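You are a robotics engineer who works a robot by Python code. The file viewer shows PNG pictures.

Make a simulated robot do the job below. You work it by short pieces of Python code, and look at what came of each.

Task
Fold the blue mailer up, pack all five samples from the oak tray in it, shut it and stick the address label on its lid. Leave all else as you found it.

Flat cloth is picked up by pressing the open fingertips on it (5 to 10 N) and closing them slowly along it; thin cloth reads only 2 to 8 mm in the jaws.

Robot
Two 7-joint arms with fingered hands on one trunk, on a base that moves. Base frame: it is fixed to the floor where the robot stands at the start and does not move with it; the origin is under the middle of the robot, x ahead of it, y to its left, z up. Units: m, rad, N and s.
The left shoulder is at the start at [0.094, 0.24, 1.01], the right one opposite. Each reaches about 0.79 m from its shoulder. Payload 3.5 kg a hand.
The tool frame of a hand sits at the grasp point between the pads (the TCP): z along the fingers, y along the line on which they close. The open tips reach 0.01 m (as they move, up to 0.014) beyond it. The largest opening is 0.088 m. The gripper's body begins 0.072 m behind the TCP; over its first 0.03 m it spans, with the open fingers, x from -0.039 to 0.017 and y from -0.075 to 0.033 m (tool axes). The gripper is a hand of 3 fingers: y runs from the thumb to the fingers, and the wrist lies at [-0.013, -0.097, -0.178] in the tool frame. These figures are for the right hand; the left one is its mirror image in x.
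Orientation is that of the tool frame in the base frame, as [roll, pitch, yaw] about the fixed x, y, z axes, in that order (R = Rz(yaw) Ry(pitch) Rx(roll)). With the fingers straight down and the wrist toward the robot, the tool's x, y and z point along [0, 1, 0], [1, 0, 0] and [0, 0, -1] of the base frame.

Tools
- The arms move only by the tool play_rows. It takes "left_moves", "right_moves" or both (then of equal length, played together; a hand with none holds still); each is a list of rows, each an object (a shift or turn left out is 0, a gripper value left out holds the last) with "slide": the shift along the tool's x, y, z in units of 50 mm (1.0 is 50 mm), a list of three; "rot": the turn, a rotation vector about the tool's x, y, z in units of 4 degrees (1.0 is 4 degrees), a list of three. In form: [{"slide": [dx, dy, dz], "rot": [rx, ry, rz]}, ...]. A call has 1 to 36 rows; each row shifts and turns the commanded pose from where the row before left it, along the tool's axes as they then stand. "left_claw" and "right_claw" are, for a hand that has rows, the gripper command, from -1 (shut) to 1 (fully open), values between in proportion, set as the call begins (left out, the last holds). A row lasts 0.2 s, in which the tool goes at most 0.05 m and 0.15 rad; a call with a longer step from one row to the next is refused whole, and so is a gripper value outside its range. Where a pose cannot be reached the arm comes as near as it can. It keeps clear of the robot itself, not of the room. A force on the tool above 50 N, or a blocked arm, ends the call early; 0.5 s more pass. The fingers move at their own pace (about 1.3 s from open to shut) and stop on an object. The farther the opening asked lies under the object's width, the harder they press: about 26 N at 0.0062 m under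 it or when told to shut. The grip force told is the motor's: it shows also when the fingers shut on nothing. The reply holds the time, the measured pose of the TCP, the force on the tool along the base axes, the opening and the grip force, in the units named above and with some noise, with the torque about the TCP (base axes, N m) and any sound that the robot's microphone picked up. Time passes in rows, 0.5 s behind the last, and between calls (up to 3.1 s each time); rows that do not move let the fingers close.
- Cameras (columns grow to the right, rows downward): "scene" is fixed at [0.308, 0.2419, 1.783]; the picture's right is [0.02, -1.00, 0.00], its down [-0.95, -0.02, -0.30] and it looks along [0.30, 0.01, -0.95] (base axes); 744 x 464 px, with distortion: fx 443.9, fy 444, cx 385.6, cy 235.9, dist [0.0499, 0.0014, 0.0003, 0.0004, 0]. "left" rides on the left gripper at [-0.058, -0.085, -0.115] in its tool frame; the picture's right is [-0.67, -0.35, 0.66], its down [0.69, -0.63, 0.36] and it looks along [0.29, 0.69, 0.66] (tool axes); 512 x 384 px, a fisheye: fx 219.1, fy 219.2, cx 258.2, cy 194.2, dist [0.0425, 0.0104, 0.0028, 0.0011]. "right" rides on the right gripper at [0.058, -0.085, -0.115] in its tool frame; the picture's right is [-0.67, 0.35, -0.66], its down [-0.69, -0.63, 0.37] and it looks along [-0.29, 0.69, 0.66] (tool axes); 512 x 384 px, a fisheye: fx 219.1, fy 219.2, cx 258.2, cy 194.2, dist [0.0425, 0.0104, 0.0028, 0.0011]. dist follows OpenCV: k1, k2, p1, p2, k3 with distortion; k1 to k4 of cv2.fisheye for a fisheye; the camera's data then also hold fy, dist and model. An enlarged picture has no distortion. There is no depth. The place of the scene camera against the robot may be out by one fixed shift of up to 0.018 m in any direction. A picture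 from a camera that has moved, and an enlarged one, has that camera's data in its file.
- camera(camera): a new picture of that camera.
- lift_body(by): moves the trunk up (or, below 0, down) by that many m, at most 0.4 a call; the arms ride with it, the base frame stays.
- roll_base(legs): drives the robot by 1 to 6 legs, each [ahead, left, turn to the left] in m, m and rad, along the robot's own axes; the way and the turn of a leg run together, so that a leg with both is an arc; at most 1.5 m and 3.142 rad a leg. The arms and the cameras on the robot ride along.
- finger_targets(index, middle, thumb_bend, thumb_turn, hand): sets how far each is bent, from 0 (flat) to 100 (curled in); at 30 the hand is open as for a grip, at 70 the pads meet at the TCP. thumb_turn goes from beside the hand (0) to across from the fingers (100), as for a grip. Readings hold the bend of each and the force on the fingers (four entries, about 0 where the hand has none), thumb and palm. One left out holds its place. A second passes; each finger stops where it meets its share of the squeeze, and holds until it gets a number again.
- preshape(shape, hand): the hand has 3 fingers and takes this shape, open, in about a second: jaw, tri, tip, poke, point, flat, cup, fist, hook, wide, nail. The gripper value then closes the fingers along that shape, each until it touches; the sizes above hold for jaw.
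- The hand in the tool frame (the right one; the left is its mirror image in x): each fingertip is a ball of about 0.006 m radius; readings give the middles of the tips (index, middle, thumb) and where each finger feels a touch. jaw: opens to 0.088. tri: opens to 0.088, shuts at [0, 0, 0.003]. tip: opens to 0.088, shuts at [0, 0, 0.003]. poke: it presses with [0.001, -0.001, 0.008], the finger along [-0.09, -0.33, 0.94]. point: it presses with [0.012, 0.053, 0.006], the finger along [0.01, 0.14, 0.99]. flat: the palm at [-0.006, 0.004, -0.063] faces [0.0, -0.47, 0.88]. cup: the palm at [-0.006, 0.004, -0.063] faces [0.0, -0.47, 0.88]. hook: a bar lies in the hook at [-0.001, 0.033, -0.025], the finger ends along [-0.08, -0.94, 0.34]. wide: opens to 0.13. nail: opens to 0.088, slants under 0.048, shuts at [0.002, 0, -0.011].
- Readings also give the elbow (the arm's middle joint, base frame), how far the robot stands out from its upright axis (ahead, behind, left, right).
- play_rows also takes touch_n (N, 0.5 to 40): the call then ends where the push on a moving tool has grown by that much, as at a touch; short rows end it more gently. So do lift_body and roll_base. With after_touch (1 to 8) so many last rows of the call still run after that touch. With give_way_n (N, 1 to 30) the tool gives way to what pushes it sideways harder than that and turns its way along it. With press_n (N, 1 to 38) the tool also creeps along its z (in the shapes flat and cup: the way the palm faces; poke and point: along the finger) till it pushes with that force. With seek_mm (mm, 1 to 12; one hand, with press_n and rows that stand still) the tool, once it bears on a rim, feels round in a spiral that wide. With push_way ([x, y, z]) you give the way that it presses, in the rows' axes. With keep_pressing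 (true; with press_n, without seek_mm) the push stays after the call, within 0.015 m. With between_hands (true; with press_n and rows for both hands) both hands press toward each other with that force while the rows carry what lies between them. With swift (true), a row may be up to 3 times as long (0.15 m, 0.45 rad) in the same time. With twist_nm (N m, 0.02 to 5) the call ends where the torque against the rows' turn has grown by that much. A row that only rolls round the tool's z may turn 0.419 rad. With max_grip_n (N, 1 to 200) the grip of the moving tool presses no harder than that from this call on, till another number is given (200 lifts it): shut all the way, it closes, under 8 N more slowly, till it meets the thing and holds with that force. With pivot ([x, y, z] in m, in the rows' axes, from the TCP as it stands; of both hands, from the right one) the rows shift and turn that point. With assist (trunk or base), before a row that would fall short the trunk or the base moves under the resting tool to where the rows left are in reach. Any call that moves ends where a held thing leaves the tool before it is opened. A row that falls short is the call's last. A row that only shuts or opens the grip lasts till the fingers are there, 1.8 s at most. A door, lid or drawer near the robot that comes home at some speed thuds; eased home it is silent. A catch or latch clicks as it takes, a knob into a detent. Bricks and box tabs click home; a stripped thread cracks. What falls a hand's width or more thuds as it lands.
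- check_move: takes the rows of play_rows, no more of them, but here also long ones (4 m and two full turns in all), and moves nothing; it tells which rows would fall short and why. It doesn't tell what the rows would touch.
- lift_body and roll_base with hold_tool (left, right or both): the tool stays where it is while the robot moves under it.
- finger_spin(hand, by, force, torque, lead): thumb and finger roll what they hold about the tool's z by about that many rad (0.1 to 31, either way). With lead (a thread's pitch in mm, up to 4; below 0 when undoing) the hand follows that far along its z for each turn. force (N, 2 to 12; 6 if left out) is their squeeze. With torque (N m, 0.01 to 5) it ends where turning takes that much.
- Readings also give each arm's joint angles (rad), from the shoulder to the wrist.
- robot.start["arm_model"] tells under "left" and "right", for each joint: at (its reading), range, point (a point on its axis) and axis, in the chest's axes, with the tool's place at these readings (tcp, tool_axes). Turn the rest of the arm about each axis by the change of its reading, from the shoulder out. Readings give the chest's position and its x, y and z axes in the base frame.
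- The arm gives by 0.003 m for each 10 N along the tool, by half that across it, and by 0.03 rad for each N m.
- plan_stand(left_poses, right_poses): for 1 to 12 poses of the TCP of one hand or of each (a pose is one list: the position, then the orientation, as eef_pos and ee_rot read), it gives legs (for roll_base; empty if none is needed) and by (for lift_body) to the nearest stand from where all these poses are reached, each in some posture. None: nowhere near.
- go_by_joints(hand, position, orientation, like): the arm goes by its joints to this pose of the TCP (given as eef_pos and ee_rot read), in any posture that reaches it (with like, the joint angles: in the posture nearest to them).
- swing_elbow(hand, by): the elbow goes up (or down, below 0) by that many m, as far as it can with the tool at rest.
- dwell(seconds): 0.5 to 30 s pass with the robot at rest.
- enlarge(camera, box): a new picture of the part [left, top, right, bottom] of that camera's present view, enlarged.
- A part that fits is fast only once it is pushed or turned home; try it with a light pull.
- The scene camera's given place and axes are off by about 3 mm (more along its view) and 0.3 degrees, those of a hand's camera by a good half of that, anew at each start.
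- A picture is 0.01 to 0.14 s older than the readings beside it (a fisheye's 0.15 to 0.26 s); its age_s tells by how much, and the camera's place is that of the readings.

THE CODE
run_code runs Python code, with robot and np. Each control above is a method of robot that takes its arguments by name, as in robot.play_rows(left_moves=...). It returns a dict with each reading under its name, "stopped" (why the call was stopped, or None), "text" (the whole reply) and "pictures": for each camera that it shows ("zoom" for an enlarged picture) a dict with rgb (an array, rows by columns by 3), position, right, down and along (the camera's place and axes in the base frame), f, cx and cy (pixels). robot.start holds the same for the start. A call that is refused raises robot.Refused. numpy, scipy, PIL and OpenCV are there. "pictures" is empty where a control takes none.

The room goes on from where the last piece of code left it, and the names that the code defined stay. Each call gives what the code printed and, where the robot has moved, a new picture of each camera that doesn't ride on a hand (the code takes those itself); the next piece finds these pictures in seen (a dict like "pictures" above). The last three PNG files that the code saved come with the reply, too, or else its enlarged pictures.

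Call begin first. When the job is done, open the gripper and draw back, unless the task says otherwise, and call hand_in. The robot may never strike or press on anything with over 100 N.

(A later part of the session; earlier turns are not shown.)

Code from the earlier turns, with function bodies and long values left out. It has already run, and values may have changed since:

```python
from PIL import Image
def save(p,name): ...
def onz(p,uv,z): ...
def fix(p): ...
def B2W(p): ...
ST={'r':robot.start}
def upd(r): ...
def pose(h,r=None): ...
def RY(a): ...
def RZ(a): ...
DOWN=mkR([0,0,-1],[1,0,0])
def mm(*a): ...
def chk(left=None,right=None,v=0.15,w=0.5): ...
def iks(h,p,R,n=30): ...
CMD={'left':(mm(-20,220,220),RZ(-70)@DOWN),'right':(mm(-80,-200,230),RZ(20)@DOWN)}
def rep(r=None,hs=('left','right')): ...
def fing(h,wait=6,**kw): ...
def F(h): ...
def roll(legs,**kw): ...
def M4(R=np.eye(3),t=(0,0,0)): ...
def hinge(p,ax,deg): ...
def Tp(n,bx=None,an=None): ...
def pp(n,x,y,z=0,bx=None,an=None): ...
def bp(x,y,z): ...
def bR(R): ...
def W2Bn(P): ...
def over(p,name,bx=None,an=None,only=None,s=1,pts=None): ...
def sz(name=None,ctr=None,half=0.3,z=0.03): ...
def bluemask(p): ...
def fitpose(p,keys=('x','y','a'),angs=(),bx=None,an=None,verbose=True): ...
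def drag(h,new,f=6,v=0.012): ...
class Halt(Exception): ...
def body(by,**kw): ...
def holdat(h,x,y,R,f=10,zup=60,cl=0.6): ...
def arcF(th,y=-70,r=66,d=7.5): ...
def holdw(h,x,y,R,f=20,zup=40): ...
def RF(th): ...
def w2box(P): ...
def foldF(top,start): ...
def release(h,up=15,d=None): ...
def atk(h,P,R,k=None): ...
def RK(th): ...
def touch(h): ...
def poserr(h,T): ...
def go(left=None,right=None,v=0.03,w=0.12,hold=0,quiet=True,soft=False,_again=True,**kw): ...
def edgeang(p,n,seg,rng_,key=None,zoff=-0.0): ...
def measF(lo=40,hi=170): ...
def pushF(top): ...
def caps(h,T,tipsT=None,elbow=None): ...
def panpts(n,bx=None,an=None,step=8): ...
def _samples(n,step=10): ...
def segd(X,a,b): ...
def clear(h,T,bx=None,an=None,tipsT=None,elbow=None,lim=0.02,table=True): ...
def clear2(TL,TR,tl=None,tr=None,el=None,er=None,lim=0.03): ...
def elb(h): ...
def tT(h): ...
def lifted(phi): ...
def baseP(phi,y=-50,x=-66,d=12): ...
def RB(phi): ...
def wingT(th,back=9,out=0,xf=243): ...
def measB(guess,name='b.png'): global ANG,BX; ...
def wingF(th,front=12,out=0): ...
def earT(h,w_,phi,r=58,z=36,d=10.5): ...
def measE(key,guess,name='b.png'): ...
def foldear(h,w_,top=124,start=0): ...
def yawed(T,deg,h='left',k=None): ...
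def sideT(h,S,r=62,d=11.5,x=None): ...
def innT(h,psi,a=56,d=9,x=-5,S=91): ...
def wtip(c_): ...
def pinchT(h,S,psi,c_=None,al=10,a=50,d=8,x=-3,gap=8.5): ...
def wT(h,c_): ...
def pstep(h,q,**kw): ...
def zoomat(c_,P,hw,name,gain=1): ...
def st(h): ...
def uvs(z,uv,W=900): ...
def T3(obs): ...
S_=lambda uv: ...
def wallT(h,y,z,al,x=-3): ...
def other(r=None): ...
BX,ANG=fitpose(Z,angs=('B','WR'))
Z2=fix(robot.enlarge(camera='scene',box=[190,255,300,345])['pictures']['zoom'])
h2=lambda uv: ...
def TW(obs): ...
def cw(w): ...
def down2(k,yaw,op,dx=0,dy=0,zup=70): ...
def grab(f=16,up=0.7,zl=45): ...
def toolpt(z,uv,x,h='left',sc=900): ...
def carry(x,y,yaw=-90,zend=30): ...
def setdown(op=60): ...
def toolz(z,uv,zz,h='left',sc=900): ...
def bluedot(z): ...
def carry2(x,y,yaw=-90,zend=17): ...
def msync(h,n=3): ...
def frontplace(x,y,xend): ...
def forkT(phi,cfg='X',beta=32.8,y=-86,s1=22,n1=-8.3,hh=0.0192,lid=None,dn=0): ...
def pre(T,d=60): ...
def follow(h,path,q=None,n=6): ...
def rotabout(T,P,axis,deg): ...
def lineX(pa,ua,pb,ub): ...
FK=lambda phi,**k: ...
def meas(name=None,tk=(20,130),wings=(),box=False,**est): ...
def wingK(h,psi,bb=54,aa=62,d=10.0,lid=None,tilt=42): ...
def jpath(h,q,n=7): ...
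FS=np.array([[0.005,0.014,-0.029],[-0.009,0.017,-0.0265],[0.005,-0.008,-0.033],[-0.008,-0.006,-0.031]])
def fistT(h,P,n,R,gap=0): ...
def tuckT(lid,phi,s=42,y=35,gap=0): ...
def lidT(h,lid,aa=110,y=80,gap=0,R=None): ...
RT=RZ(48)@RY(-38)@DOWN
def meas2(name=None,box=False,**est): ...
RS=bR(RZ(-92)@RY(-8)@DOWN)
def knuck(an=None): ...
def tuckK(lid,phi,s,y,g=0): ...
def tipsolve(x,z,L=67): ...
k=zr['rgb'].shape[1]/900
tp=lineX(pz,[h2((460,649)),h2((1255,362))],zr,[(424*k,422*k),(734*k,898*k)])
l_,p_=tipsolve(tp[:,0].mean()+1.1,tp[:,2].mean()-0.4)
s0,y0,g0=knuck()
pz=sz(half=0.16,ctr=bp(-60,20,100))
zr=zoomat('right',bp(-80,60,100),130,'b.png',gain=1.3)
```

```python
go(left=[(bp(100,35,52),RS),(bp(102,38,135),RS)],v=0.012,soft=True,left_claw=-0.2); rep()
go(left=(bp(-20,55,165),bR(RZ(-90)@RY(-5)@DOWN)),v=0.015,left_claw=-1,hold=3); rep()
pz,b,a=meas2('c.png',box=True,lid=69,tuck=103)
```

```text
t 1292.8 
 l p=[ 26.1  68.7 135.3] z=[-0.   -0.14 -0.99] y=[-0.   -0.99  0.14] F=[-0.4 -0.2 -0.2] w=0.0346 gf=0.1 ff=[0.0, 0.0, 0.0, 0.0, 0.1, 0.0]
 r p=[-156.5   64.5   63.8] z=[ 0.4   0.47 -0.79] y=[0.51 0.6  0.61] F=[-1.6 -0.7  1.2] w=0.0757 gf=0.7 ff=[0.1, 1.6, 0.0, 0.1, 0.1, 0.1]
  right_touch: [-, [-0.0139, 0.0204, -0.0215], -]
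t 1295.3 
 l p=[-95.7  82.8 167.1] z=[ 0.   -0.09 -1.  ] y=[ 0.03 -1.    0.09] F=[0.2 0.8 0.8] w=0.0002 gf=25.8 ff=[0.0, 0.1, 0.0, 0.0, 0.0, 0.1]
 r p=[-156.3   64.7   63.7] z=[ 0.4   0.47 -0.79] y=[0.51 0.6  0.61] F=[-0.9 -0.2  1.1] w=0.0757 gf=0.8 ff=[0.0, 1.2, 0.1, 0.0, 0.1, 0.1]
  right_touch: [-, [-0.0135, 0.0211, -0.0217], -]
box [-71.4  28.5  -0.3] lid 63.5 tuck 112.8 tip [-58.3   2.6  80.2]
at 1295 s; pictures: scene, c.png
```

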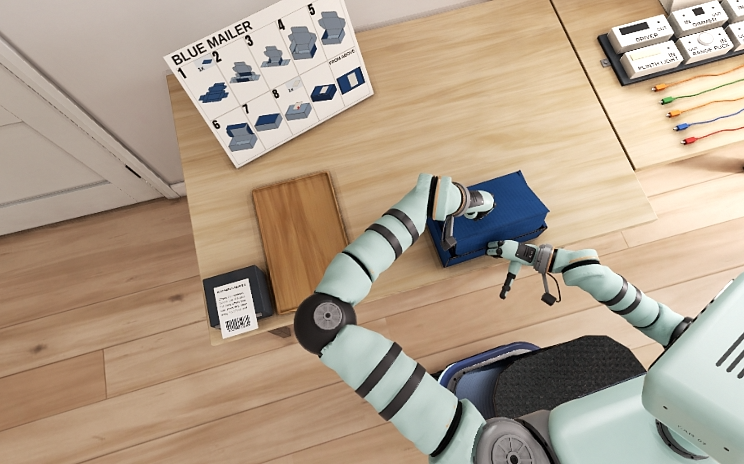

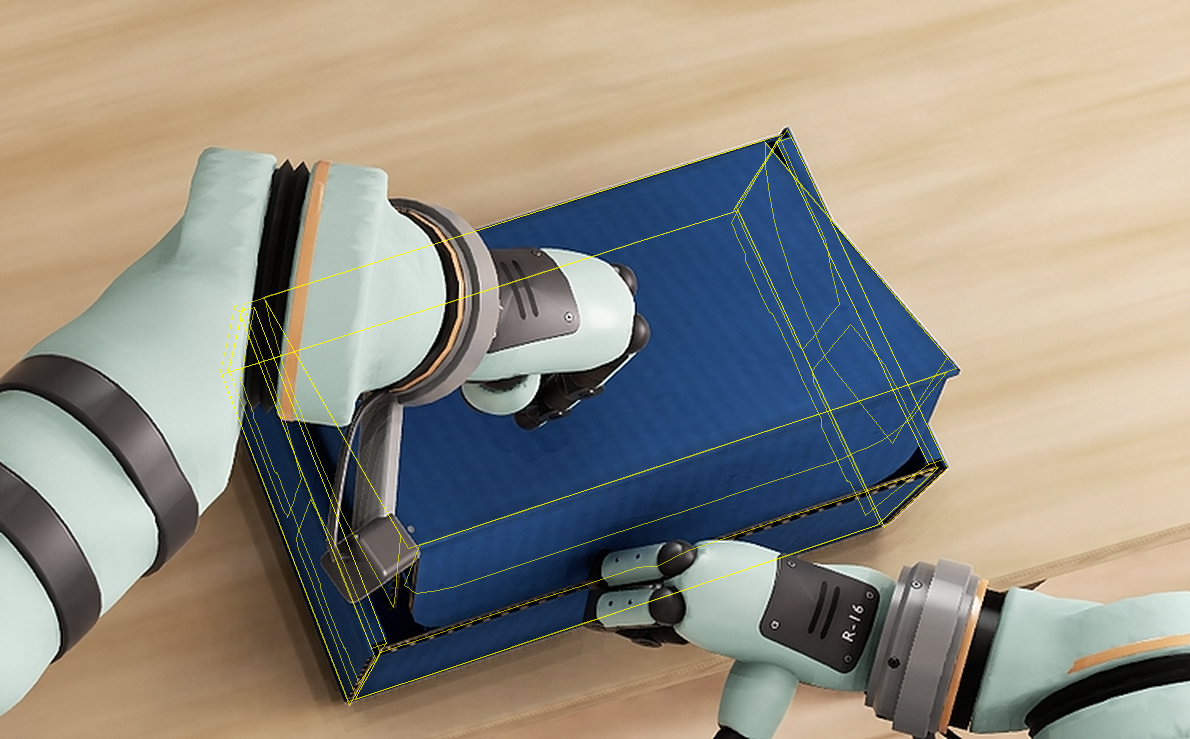

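```python
BX.update(x=b['x'],y=b['y'],a=b['a'])
zr=zoomat('right',bp(-80,60,85),100,'b.png',gain=1.5)
pz=sz(half=0.16,ctr=bp(-60,20,100)); save(pz,'c.png'); Image.open('c.png').resize((1488,924),Image.LANCZOS).save('c.png')
rep(hs=('right',))
```

```text
t 1295.3 
 r p=[-156.3   64.7   63.7] z=[ 0.4   0.47 -0.79] y=[0.51 0.6  0.61] F=[-0.9 -0.2  1.1] w=0.0757 gf=0.8 ff=[0.0, 1.2, 0.1, 0.0, 0.1, 0.1]
  right_touch: [-, [-0.0135, 0.0211, -0.0217], -]
at 1295 s; pictures: b.png, c.png
```

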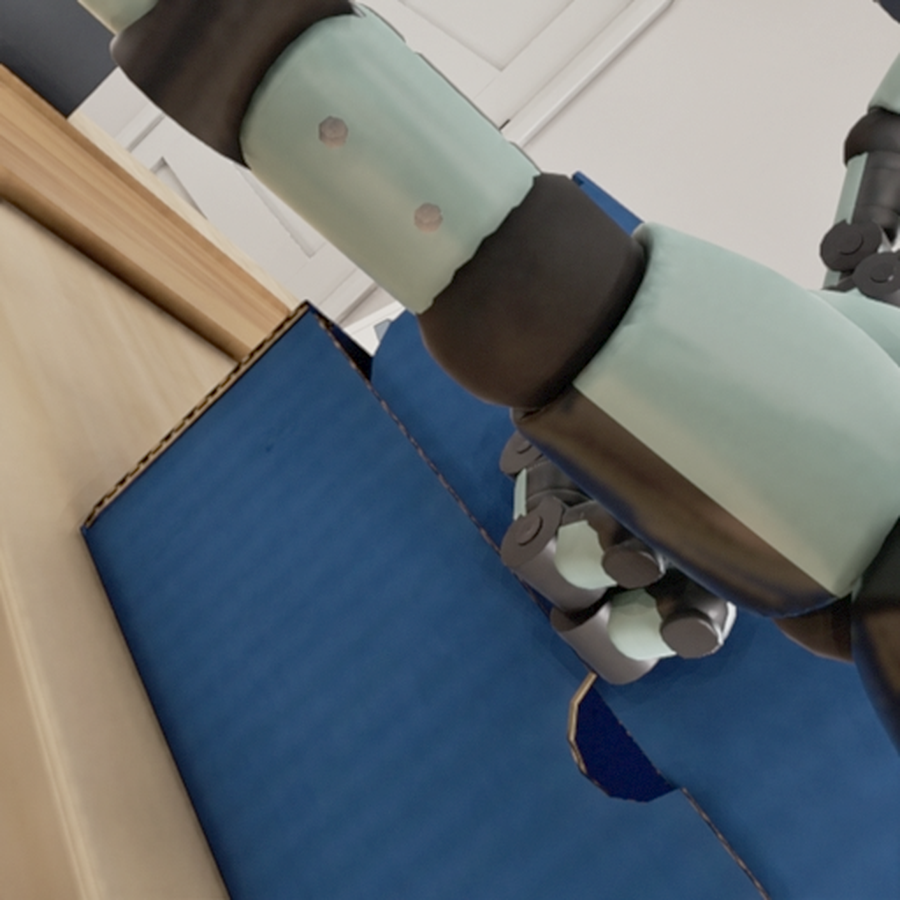

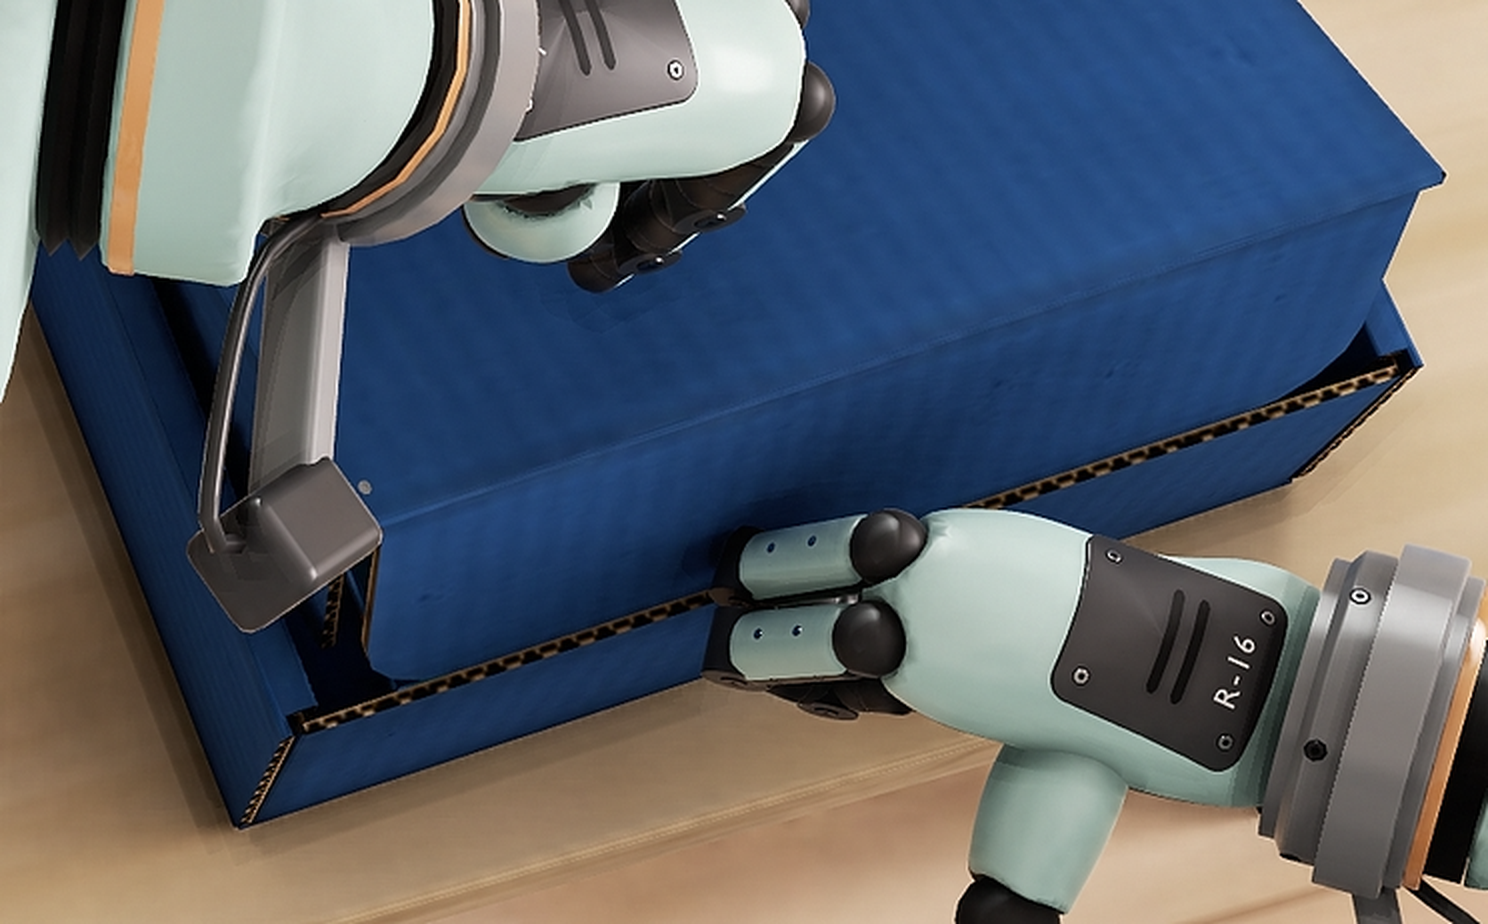

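```python
RL=bR(RZ(-90)@RY(-5)@DOWN)
def tipT(lid,aa=115,y=50,gap=0):
    an=dict(ANG);an['lid']=lid
    P=pp('lid',155+aa,y,-(1.25+6.0+gap),an=an); return (P-RL@np.array([-0.005,0.005,0.002]),RL)
go(left=tipT(63,gap=3),v=0.01,_again=False)
for l_ in (64.5,66,67.5,69,71):
    r=go(left=tipT(l_),v=0.003,soft=True,_again=False); print(l_,np.round(w2box(pose('left')[0]),1),np.round(F('left'),1),r['left_finger forces'],r['right_finger forces'])
    if F('left')[2]>5.5: break
zr=zoomat('right',bp(-80,60,85),100,'b.png',gain=1.5)
pz=sz(half=0.16,ctr=bp(-60,20,100)); save(pz,'c.png'); Image.open('c.png').resize((1488,924),Image.LANCZOS).save('c.png')
```

```text
64.5 [-18.1  55.9 138.6] [0.9 0.1 1.8] [0.1, 0.0, 0.0, 0.0, 0.1, 0.0] [0.0, 1.0, 0.0, 0.1, 0.1, 0.1]
66 [-19.3  55.  136. ] [1.1 0.1 2.2] [0.0, 0.0, 0.0, 0.0, 0.0, 0.0] [0.0, 0.6, 0.0, 0.0, 0.1, 0.0]
67.5 [-21.2  55.9 133.4] [ 1.1 -0.4  1.7] [0.0, 0.0, 0.0, 0.0, 0.0, 0.1] [0.0, 0.3, 0.1, 0.1, 0.0, 0.0]
69 [-22.5  55.3 131.1] [1.6 0.7 2.5] [0.1, 0.1, 0.0, 0.0, 0.1, 0.0] [0.0, 0.2, 0.0, 0.0, 0.0, 0.0]
71 [-24.2  55.4 127.3] [1.5 0.4 1.9] [0.0, 0.0, 0.1, 0.1, 0.1, 0.0] [0.0, 0.6, 0.1, 0.0, 0.0, 0.0]
at 1300 s; pictures: scene, b.png, c.png
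```

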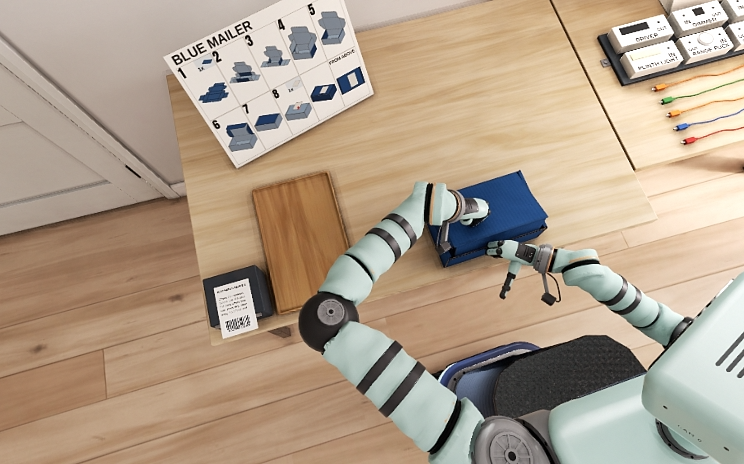

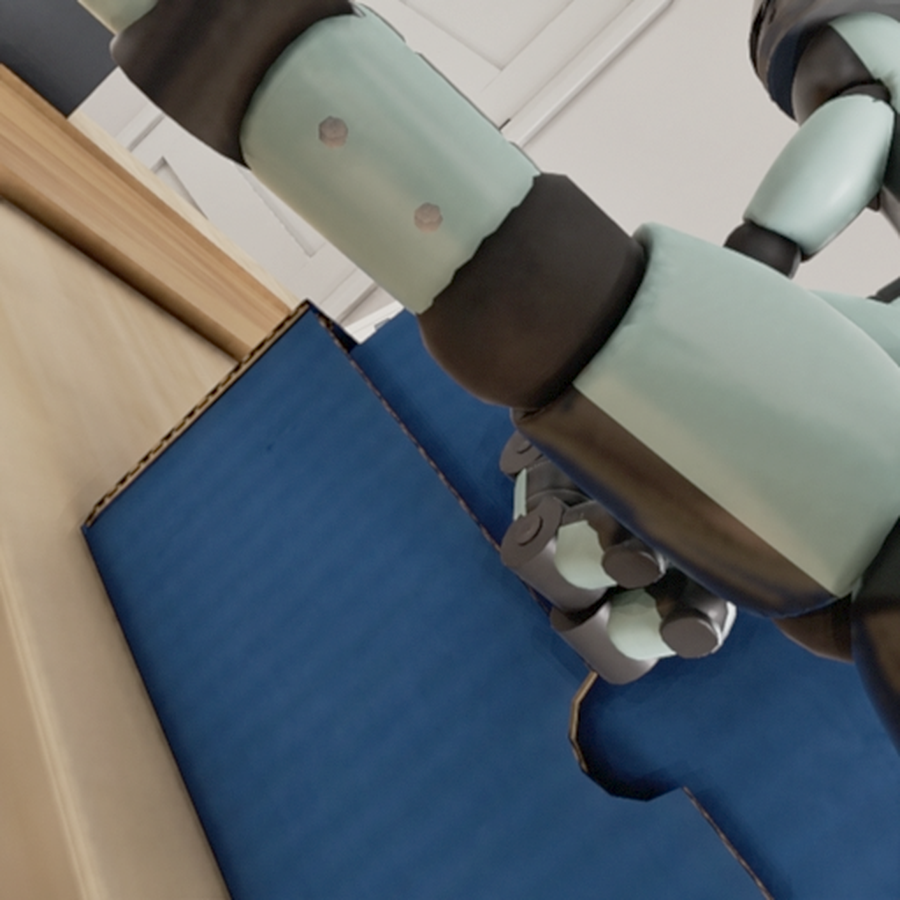

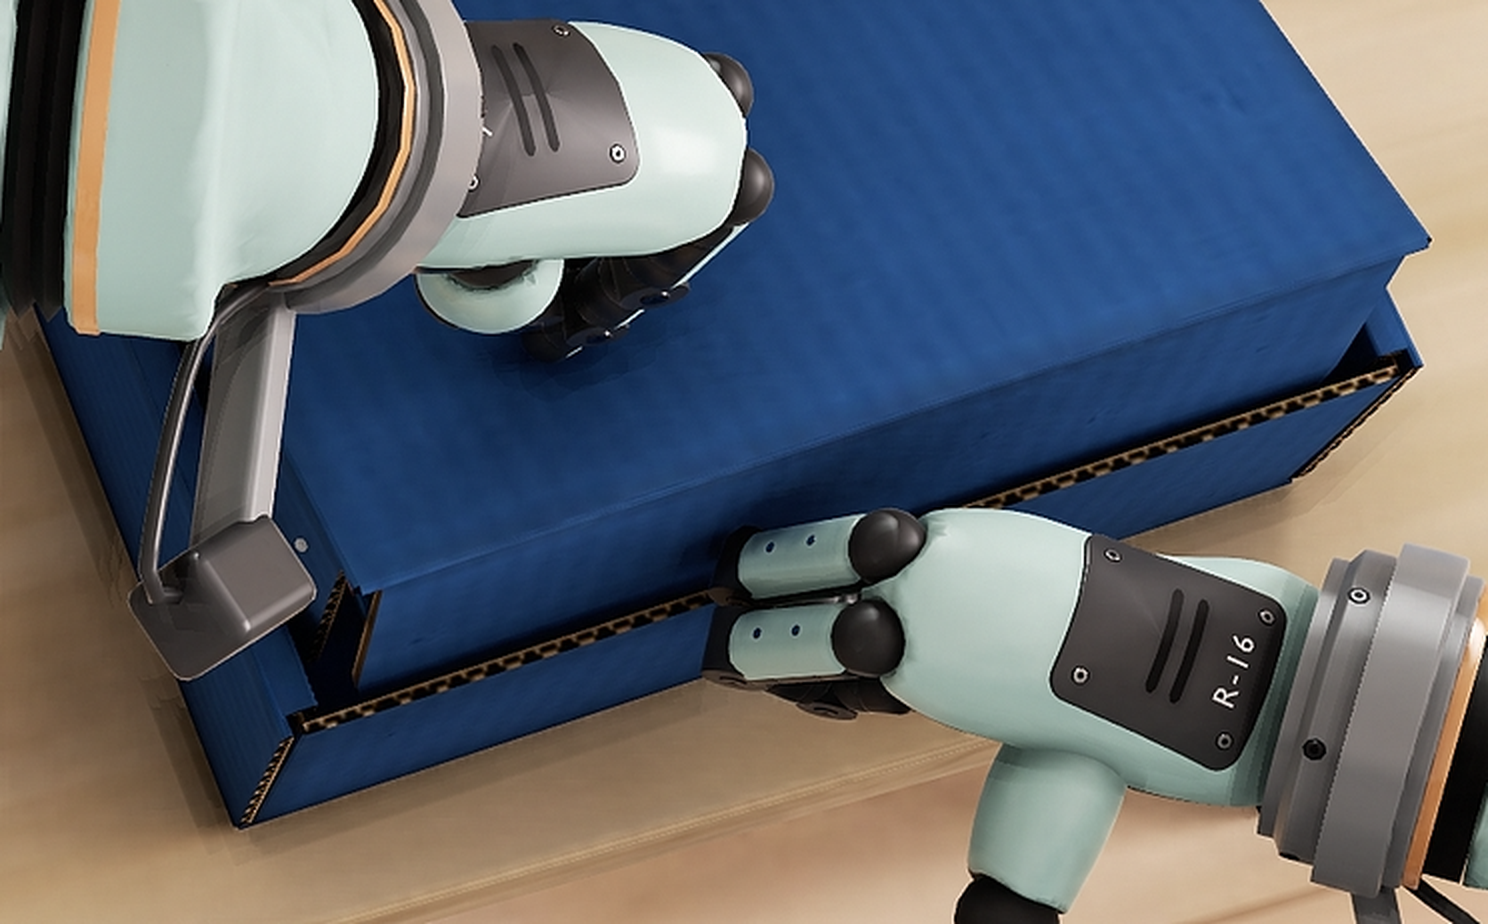

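```python
go(right=(CMD['right'][0]+mm(-30,-5,0),None),v=0.006,soft=True)
for l_ in (75,79,83,86,88,90,92,94):
    r=go(left=tipT(l_,aa=120),v=0.003,soft=True,_again=False); print(l_,np.round(w2box(pose('left')[0]),1),np.round(F('left'),1),r['left_finger forces'])
    if F('left')[2]>8: break
zr=zoomat('right',bp(-80,40,75),130,'b.png',gain=1.5)
pz=sz(half=0.2,ctr=bp(-20,0,80)); save(pz,'c.png'); Image.open('c.png').resize((1488,924),Image.LANCZOS).save('c.png')
```

```text
75 [-31.5  54.5 119.1] [1.  0.1 2.1] [0.0, 0.0, 0.0, 0.1, 0.1, 0.1]
79 [-34.8  55.2 112.5] [0.5 0.3 2.6] [0.0, 0.0, 0.0, 0.0, 0.0, 0.1]
83 [-36.1  56.1 104.3] [0.5 0.6 1. ] [0.1, 0.0, 0.0, 0.0, 0.0, 0.0]
86 [-36.8  54.5  97.2] [-0.1  1.1  2.3] [0.0, 0.0, 0.0, 0.0, 0.0, 0.0]
88 [-36.9  54.6  93.9] [1.  1.  1.6] [0.0, 0.0, 0.0, 0.0, 0.0, 0.0]
90 [-37.3  55.1  89.2] [-1.1 -1.2  1.5] [0.0, 0.1, 0.0, 0.0, 0.0, 0.0]
92 [-37.8  55.3  85.7] [-0.1  0.5  2.5] [0.1, 0.0, 0.1, 0.0, 0.0, 0.0]
94 [-37.9  55.   85.2] [ 0.5 -2.  11.1] [0.1, 0.0, 0.0, 0.1, 0.1, 0.1]
at 1308 s; pictures: scene, b.png, c.png
```

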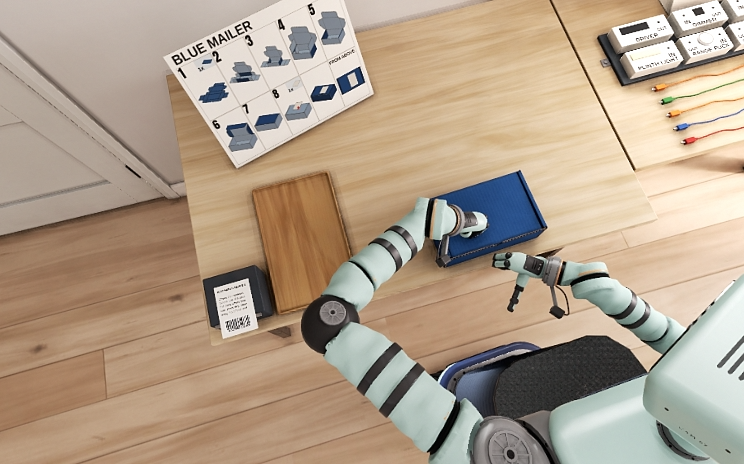

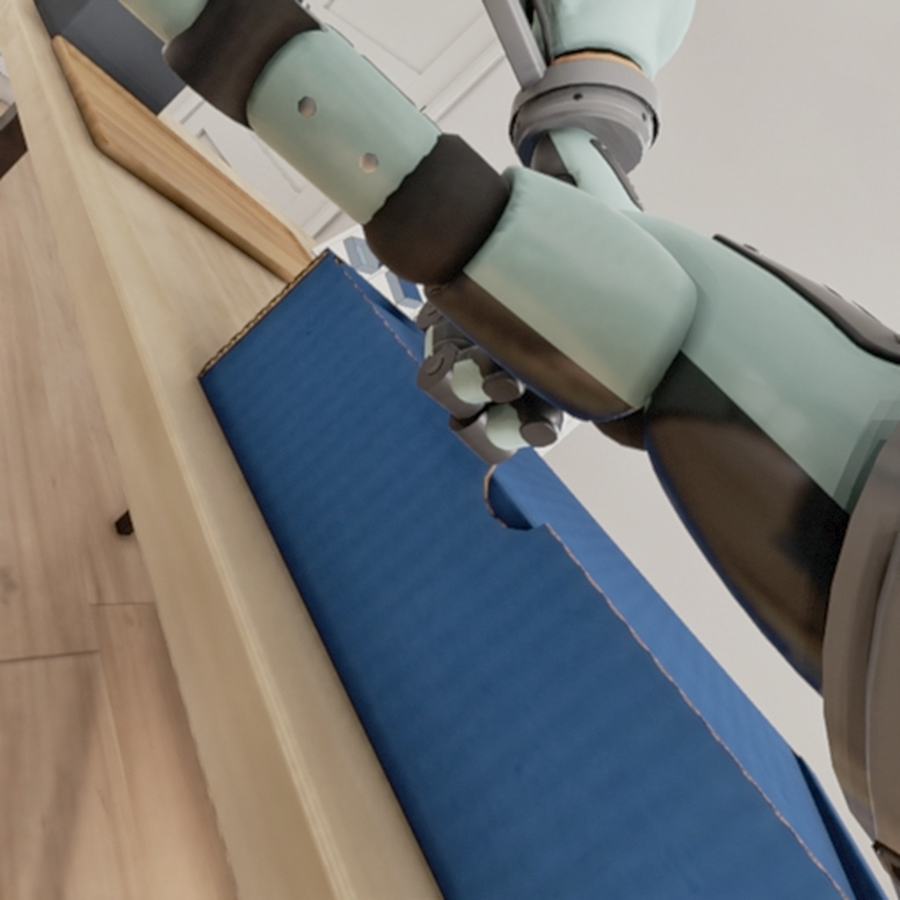

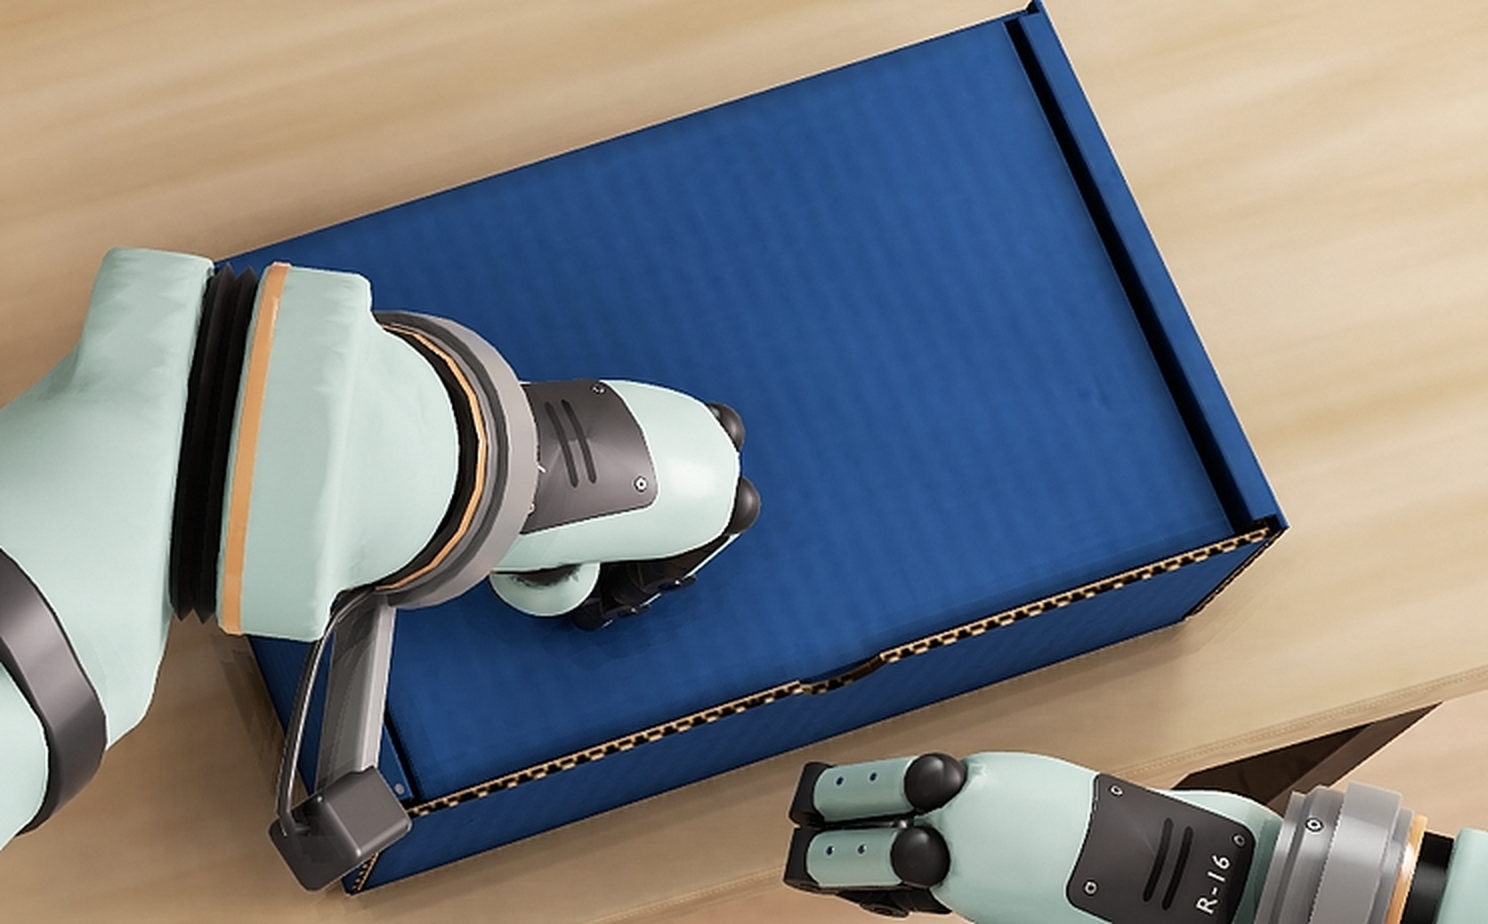

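```python
p,R=CMD['left']
for z_ in (86,90,95,102,112):
    r=go(left=(np.array([p[0],p[1],z_/1000]),R),v=0.002,soft=True,_again=False,hold=2); print(z_,np.round(w2box(pose('left')[0]),1),np.round(F('left'),1))
zr=zoomat('right',bp(-80,20,75),130,'a.png',gain=1.5)
r=upd(robot.dwell(seconds=8)); print(F('left'))
zr=zoomat('right',bp(-80,20,75),130,'b.png',gain=1.5)
pz=sz(half=0.2,ctr=bp(-20,0,80)); save(pz,'c.png'); Image.open('c.png').resize((1488,924),Image.LANCZOS).save('c.png')
```

```text
86 [-38.5  54.8  86.7] [-0.5 -0.  -0.4]
90 [-40.1  55.2  90. ] [-0.5 -0.3 -0.5]
95 [-37.8  54.   96. ] [0.2 0.7 0.7]
102 [-37.7  55.2 101.8] [ 0.3 -0.7 -0.3]
112 [-38.5  54.1 112. ] [-0.1  0.4 -0.3]
[-0.5207  0.6155 -0.1   ]
at 1322 s; pictures: scene, a.png, b.png, c.png
```

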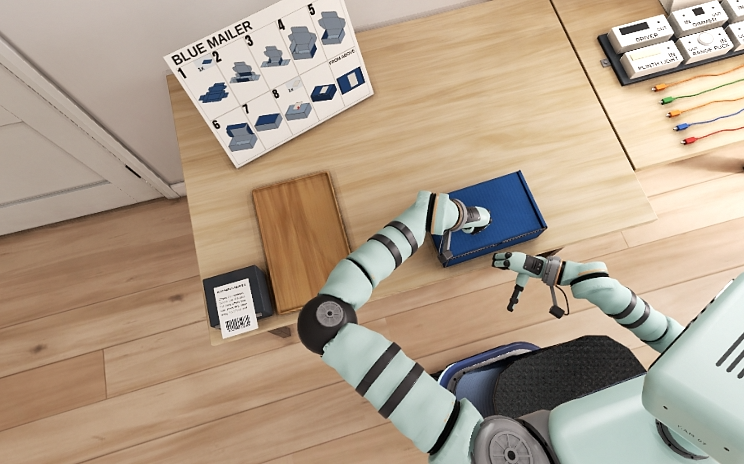

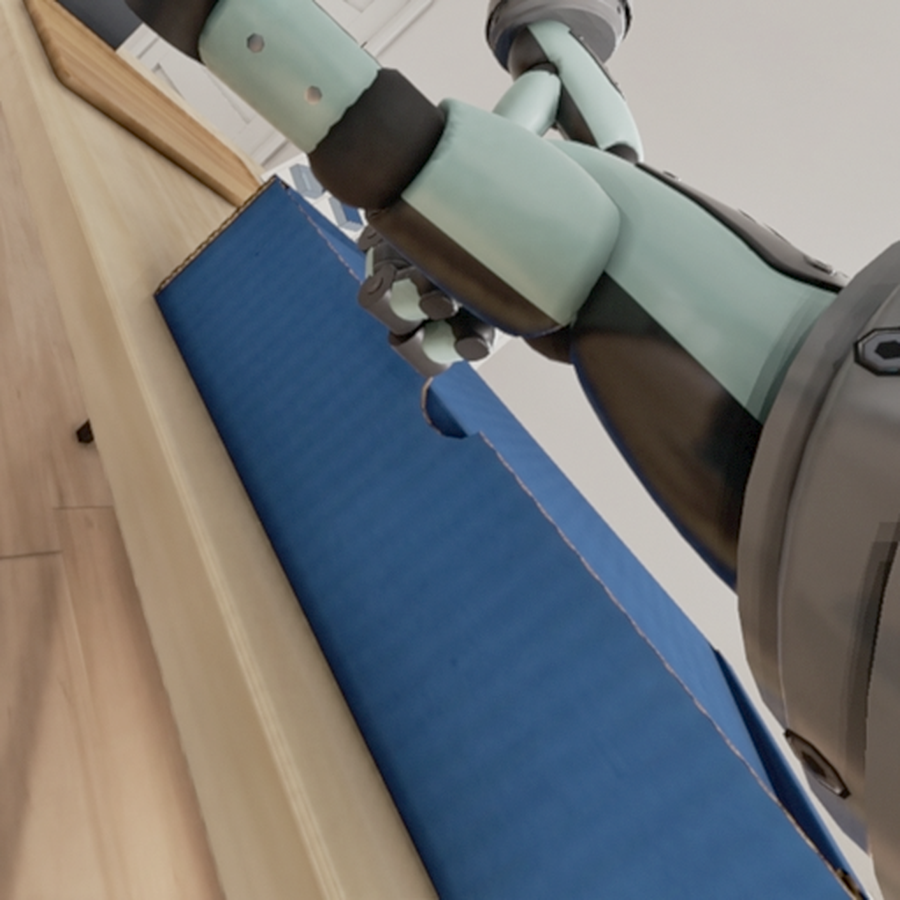

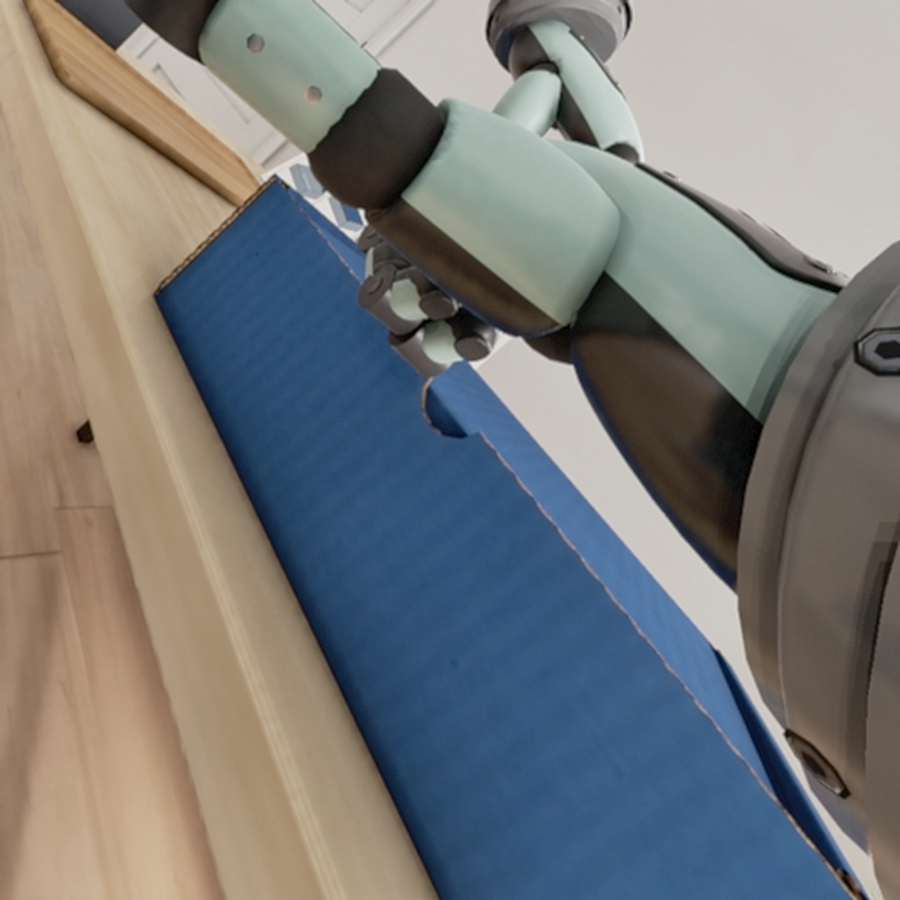

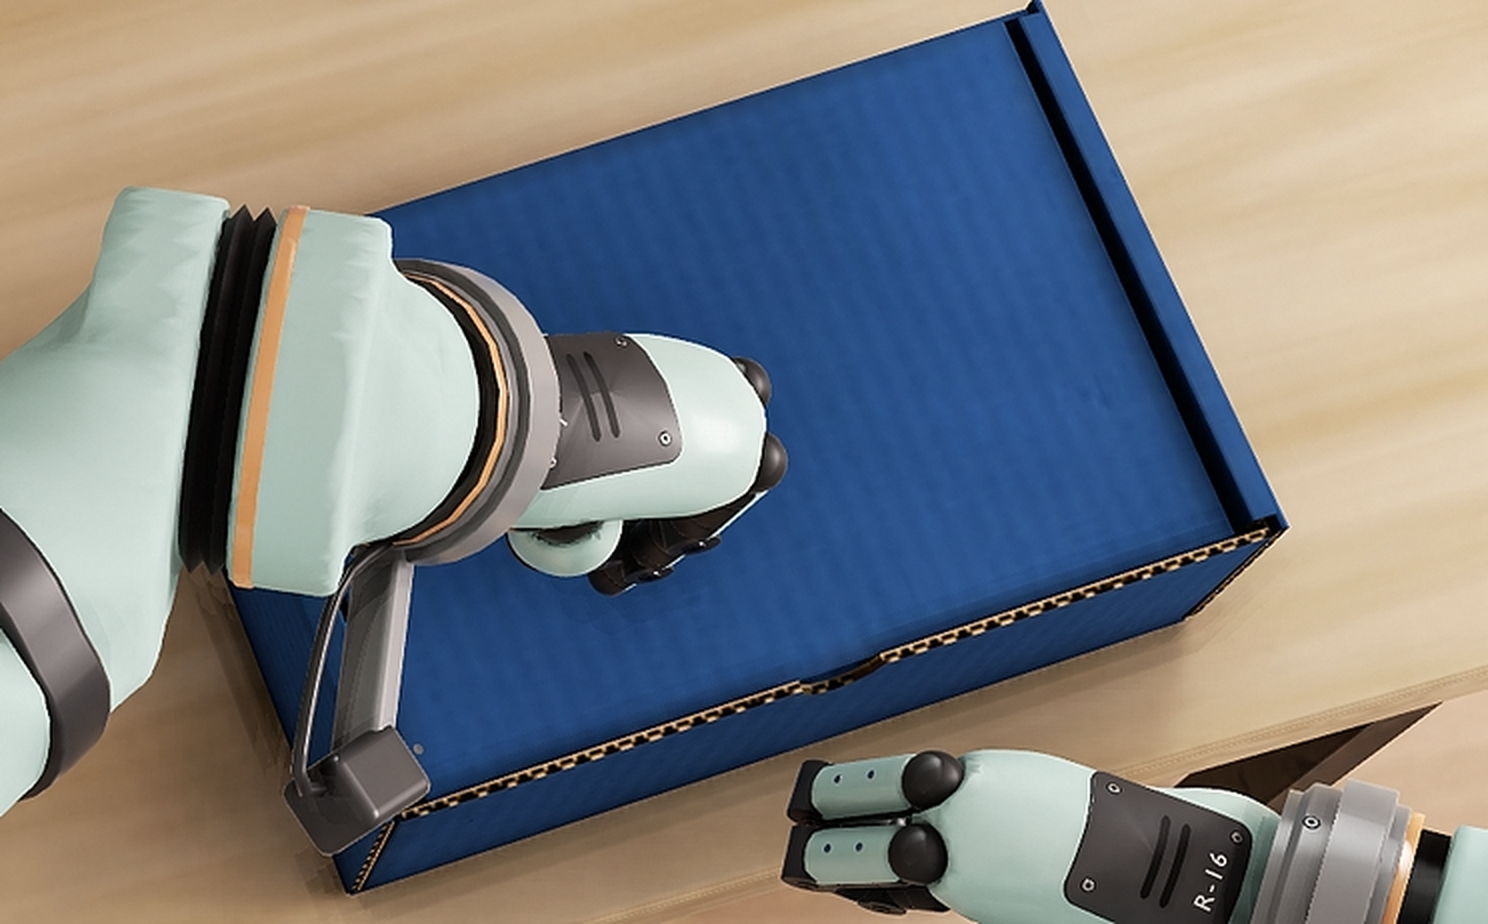

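```python
go(left=[(bp(-30,60,160),RL),(mm(-60,330,200),RZ(-70)@RY(-15)@DOWN)],left_claw=0.5)
go(right=[(bp(-120,0,130),bR(RT)),(mm(-150,-170,190),RZ(50)@RY(-20)@DOWN)])
ANG.update(lid=92.5,tuck=88)
pz=sz('c.png',half=0.22,z=0.06); SHUT0=pz
b,a=fitpose(pz,['x','y','a'],[]); BX.update(x=b['x'],y=b['y'],a=b['a']); over(pz,'b.png',b,a,s=1.6)
ZL=fix(robot.enlarge(camera='scene',box=[190,255,300,345])['pictures']['zoom']); save(ZL,'a.png')
print(ST['r']['left_joint angles'],ST['r']['right_joint angles'])
```

```text
{'x': -71.3, 'y': 28.8, 'a': -0.6} {'F': 90.0, 'B': 90.0, 'lid': 92.5, 'WR': 91.0, 'FeR': 90.0, 'BeR': 90.0, 'FeL': 90.0, 'BeL': 90.0, 'SL': 90.0, 'ML': 90.0, 'IL': 90.0, 'SR': 90.0, 'MR': 90.0, 'IR': 90.0, 'WL': 94.0, 'tuck': 88.0}
[1.333, 1.567, -1.223, 1.607, -0.846, 1.065, 1.592] [0.384, 0.937, 0.077, 2.32, 1.689, -1.365, 0.293]
at 1327 s; pictures: scene, c.png, b.png, a.png
```

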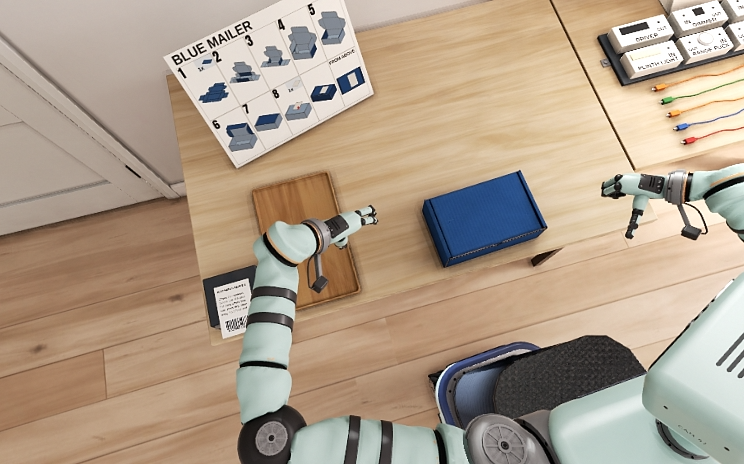

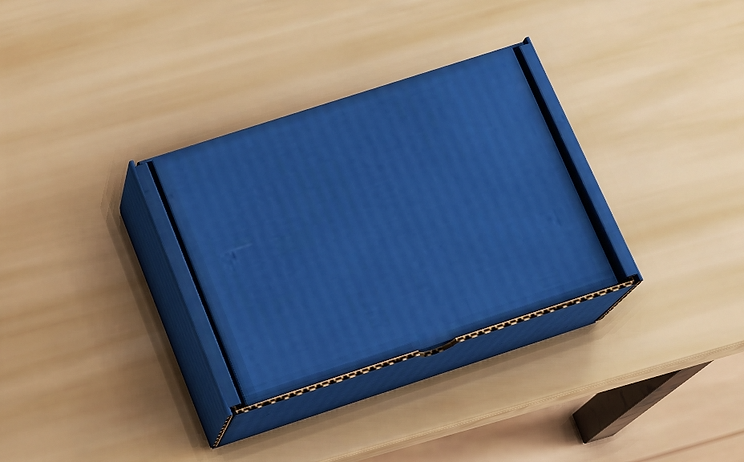

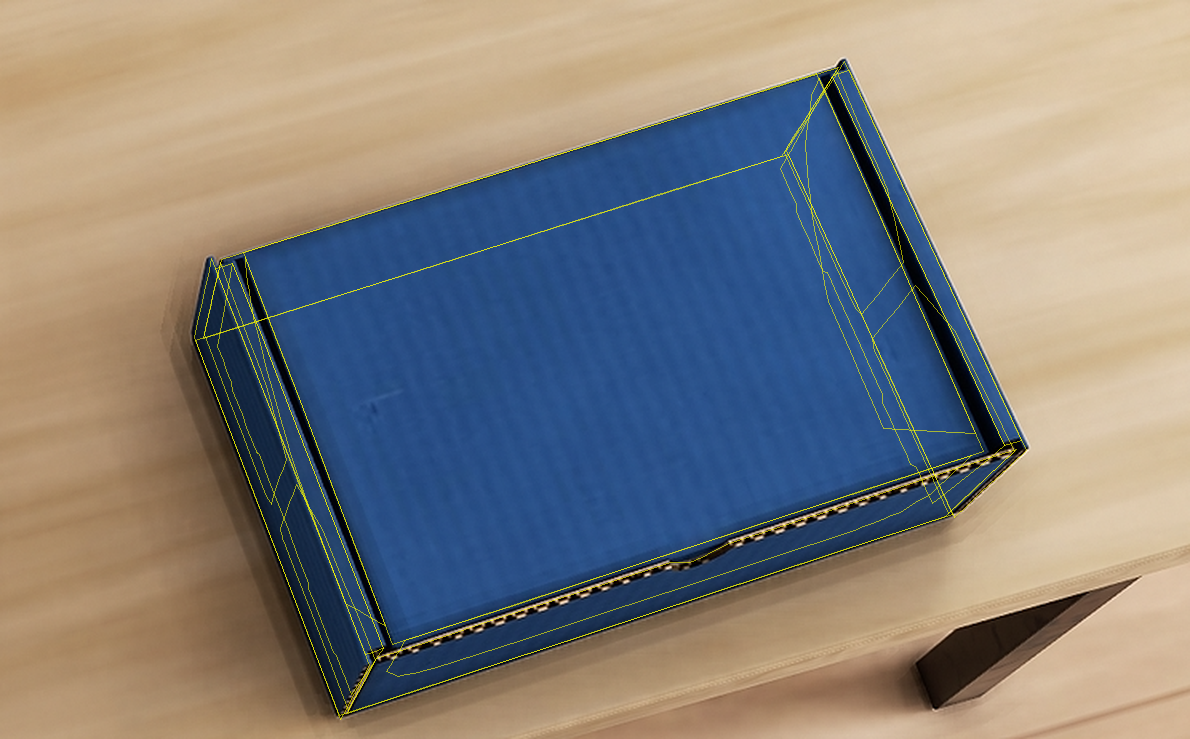

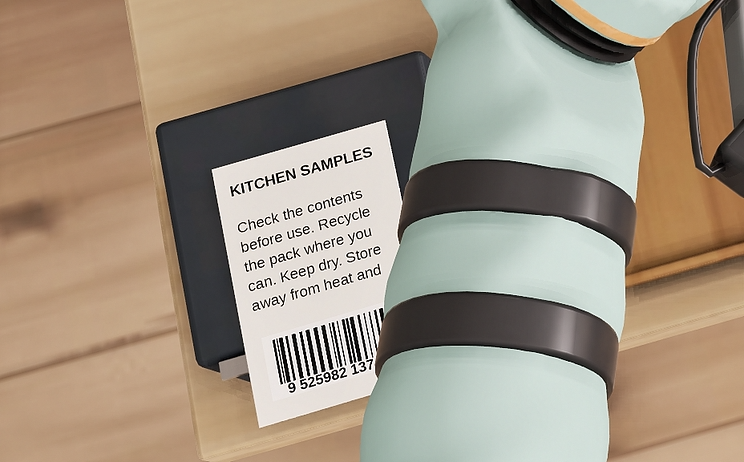

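```python
LC=np.array([B2W(x) for x in onz(Z2,[(212,168),(385,120),(438,375),(259,428)],0.720+0.077)])*1000; print(np.round(LC,1))
print('bar',np.round([B2W(x)*1000 for x in onz(Z2,[(218,362),(221,379),(452,295),(455,312)],0.720+0.076)],1))
print('disp',np.round([B2W(x)*1000 for x in onz(Z2,[(158,125),(420,52),(470,288),(198,362)],0.720+0.076)],1))
roll([[-0.07,0.23,0]]); rep(); print(ST['r']['left_joint angles'])
VL=[]
pth=[(mm(-110,730,170),RZ(-55)@RY(-15)@DOWN)]
r=chk(left=pth)
```

```text
[[ -36.5  670.7   77. ]
 [ -40.2  594.2   77. ]
 [-155.2  599.    77. ]
 [-152.1  675.7   77. ]]
bar [[-119.2  686.5   76. ]
 [-126.6  686.8   76. ]
 [-124.   585.4   76. ]
 [-131.5  585.9   76. ]]
disp [[  -9.6  689.3   76. ]
 [ -14.9  572.5   76. ]
 [-123.6  577.3   76. ]
 [-116.5  694.5   76. ]]
None [0.0375, 0.0159, 0.346] [-627.  260.  358.]
t 1329.7 
 l p=[-129.7  559.8  198.1] z=[ 0.09 -0.24 -0.97] y=[ 0.33 -0.91  0.26] F=[-0.1  0.4  0.5] w=0.0678 gf=0.1 ff=[0.0, 0.1, 0.1, 0.1, 0.1, 0.0]
 r p=[-219.6   59.3  192.5] z=[ 0.22  0.26 -0.94] y=[0.6  0.72 0.34] F=[ 0.3  0.2 -1.1] w=0.0757 gf=0.1 ff=[0.1, 0.0, 0.0, 0.0, 0.0, 0.0]
[1.333, 1.567, -1.223, 1.609, -0.846, 1.065, 1.592]
every row is in reach
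left fingertips at the last pose, as now bent (base frame): [[0.429, 0.626, 0.897], [0.437, 0.638, 0.898], [0.37, 0.674, 0.878]]
at 1330 s; pictures: scene
```

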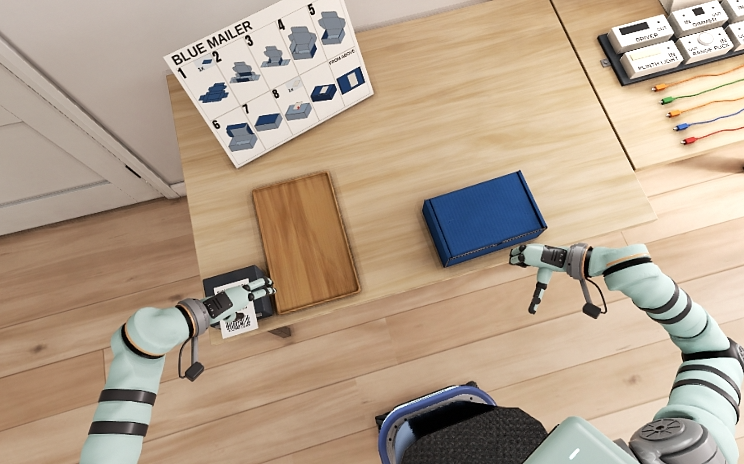

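```python
go(left=pth,hold=1)
VL.append(zoomat('left',mm(-110,635,77),90,'a.png'))
RP=RZ(-2.4)@RY(-82)@DOWN
print(ST['r']['left_joint angles'])
for T in [(mm(-146,637,78),RP),(mm(-146,637,78),RZ(-30)@RY(-82)@DOWN)]:
    seenf=set()
    for m,q,e in iks('left',*T,n=30):
        key=(q[4]>0,q[5]>0,q[6]>0,q[2]>-1.2)
        if key in seenf: continue
        seenf.add(key); print('  ',round(m,2),np.round(q,2),np.round(e*1000))
    print()
pth=[(mm(-170,700,160),RZ(-35)@RY(-45)@DOWN),(mm(-200,650,110),RZ(-10)@RY(-75)@DOWN),(mm(-200,640,78),RP),(mm(-146,637,78),RP)]
follow('left',pth); r=chk(left=pth)
```

```text
[1.171, 1.567, -1.206, 1.112, -0.742, 1.292, 1.271]
   0.95 [ 0.03  0.58 -0.07  1.57  0.38  0.86 -0.26] [-608.  661.   97.]
   0.92 [ 0.54  1.21 -1.22  1.59  1.05  1.76 -0.98] [-489.  757.  228.]
   0.81 [0.04 0.41 0.11 1.57 0.04 0.78 0.01] [-611.  621.   75.]
   0.75 [ 0.05  0.35  0.18  1.57 -0.1   0.76  0.12] [-610.  605.   69.]
   0.29 [ 1.01  1.21 -1.92  1.59 -0.45 -2.25 -2.71] [-416.  739.  270.]
   0.25 [ 1.25 -0.14  2.31  1.58  2.09 -2.42 -1.09] [-344.  420.  169.]
   0.21 [ 0.03  0.45  0.07  1.57 -2.6  -0.79 -2.79] [-611.  631.   80.]

   1.2 [ 0.53  1.2  -1.11  1.28  0.59  1.66 -0.3 ] [-488.  756.  227.]
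   1.13 [ 0.17  0.73 -0.06  1.26 -0.22  1.23  0.37] [-563.  693.  121.]
   1.11 [ 0.62  1.22 -1.28  1.28  0.65  1.75 -0.37] [-474.  756.  238.]
   0.68 [ 0.97  1.22 -1.87  1.28 -0.96 -2.08 -2.33] [-424.  743.  268.]
   0.65 [ 0.25  0.99 -0.5   1.27 -2.12 -1.36 -2.35] [-539.  737.  172.]
   0.4 [ 0.89 -0.    1.74  1.29  2.32 -2.46 -0.76] [-397.  490.  108.]

   [ 0.58  1.84 -1.1   1.68  0.66  0.97  0.36] err 0.000 margin 0.73 [-533.  789.  410.]
   [ 0.28  1.45 -1.02  1.85  1.04  1.58 -0.81] err 0.000 margin 0.65 [-542.  790.  289.]
   [ 0.25  1.22 -0.97  1.72  0.92  1.72 -0.99] err 0.000 margin 0.68 [-546.  768.  222.]
   [ 0.4   1.15 -0.99  1.59  1.01  1.61 -0.91] err 0.000 margin 0.82 [-514.  755.  209.]
every row is in reach
left fingertips at the last pose, as now bent (base frame): [[0.409, 0.551, 0.837], [0.404, 0.564, 0.837], [0.396, 0.553, 0.759]]
at 1331 s; pictures: scene, a.png
```

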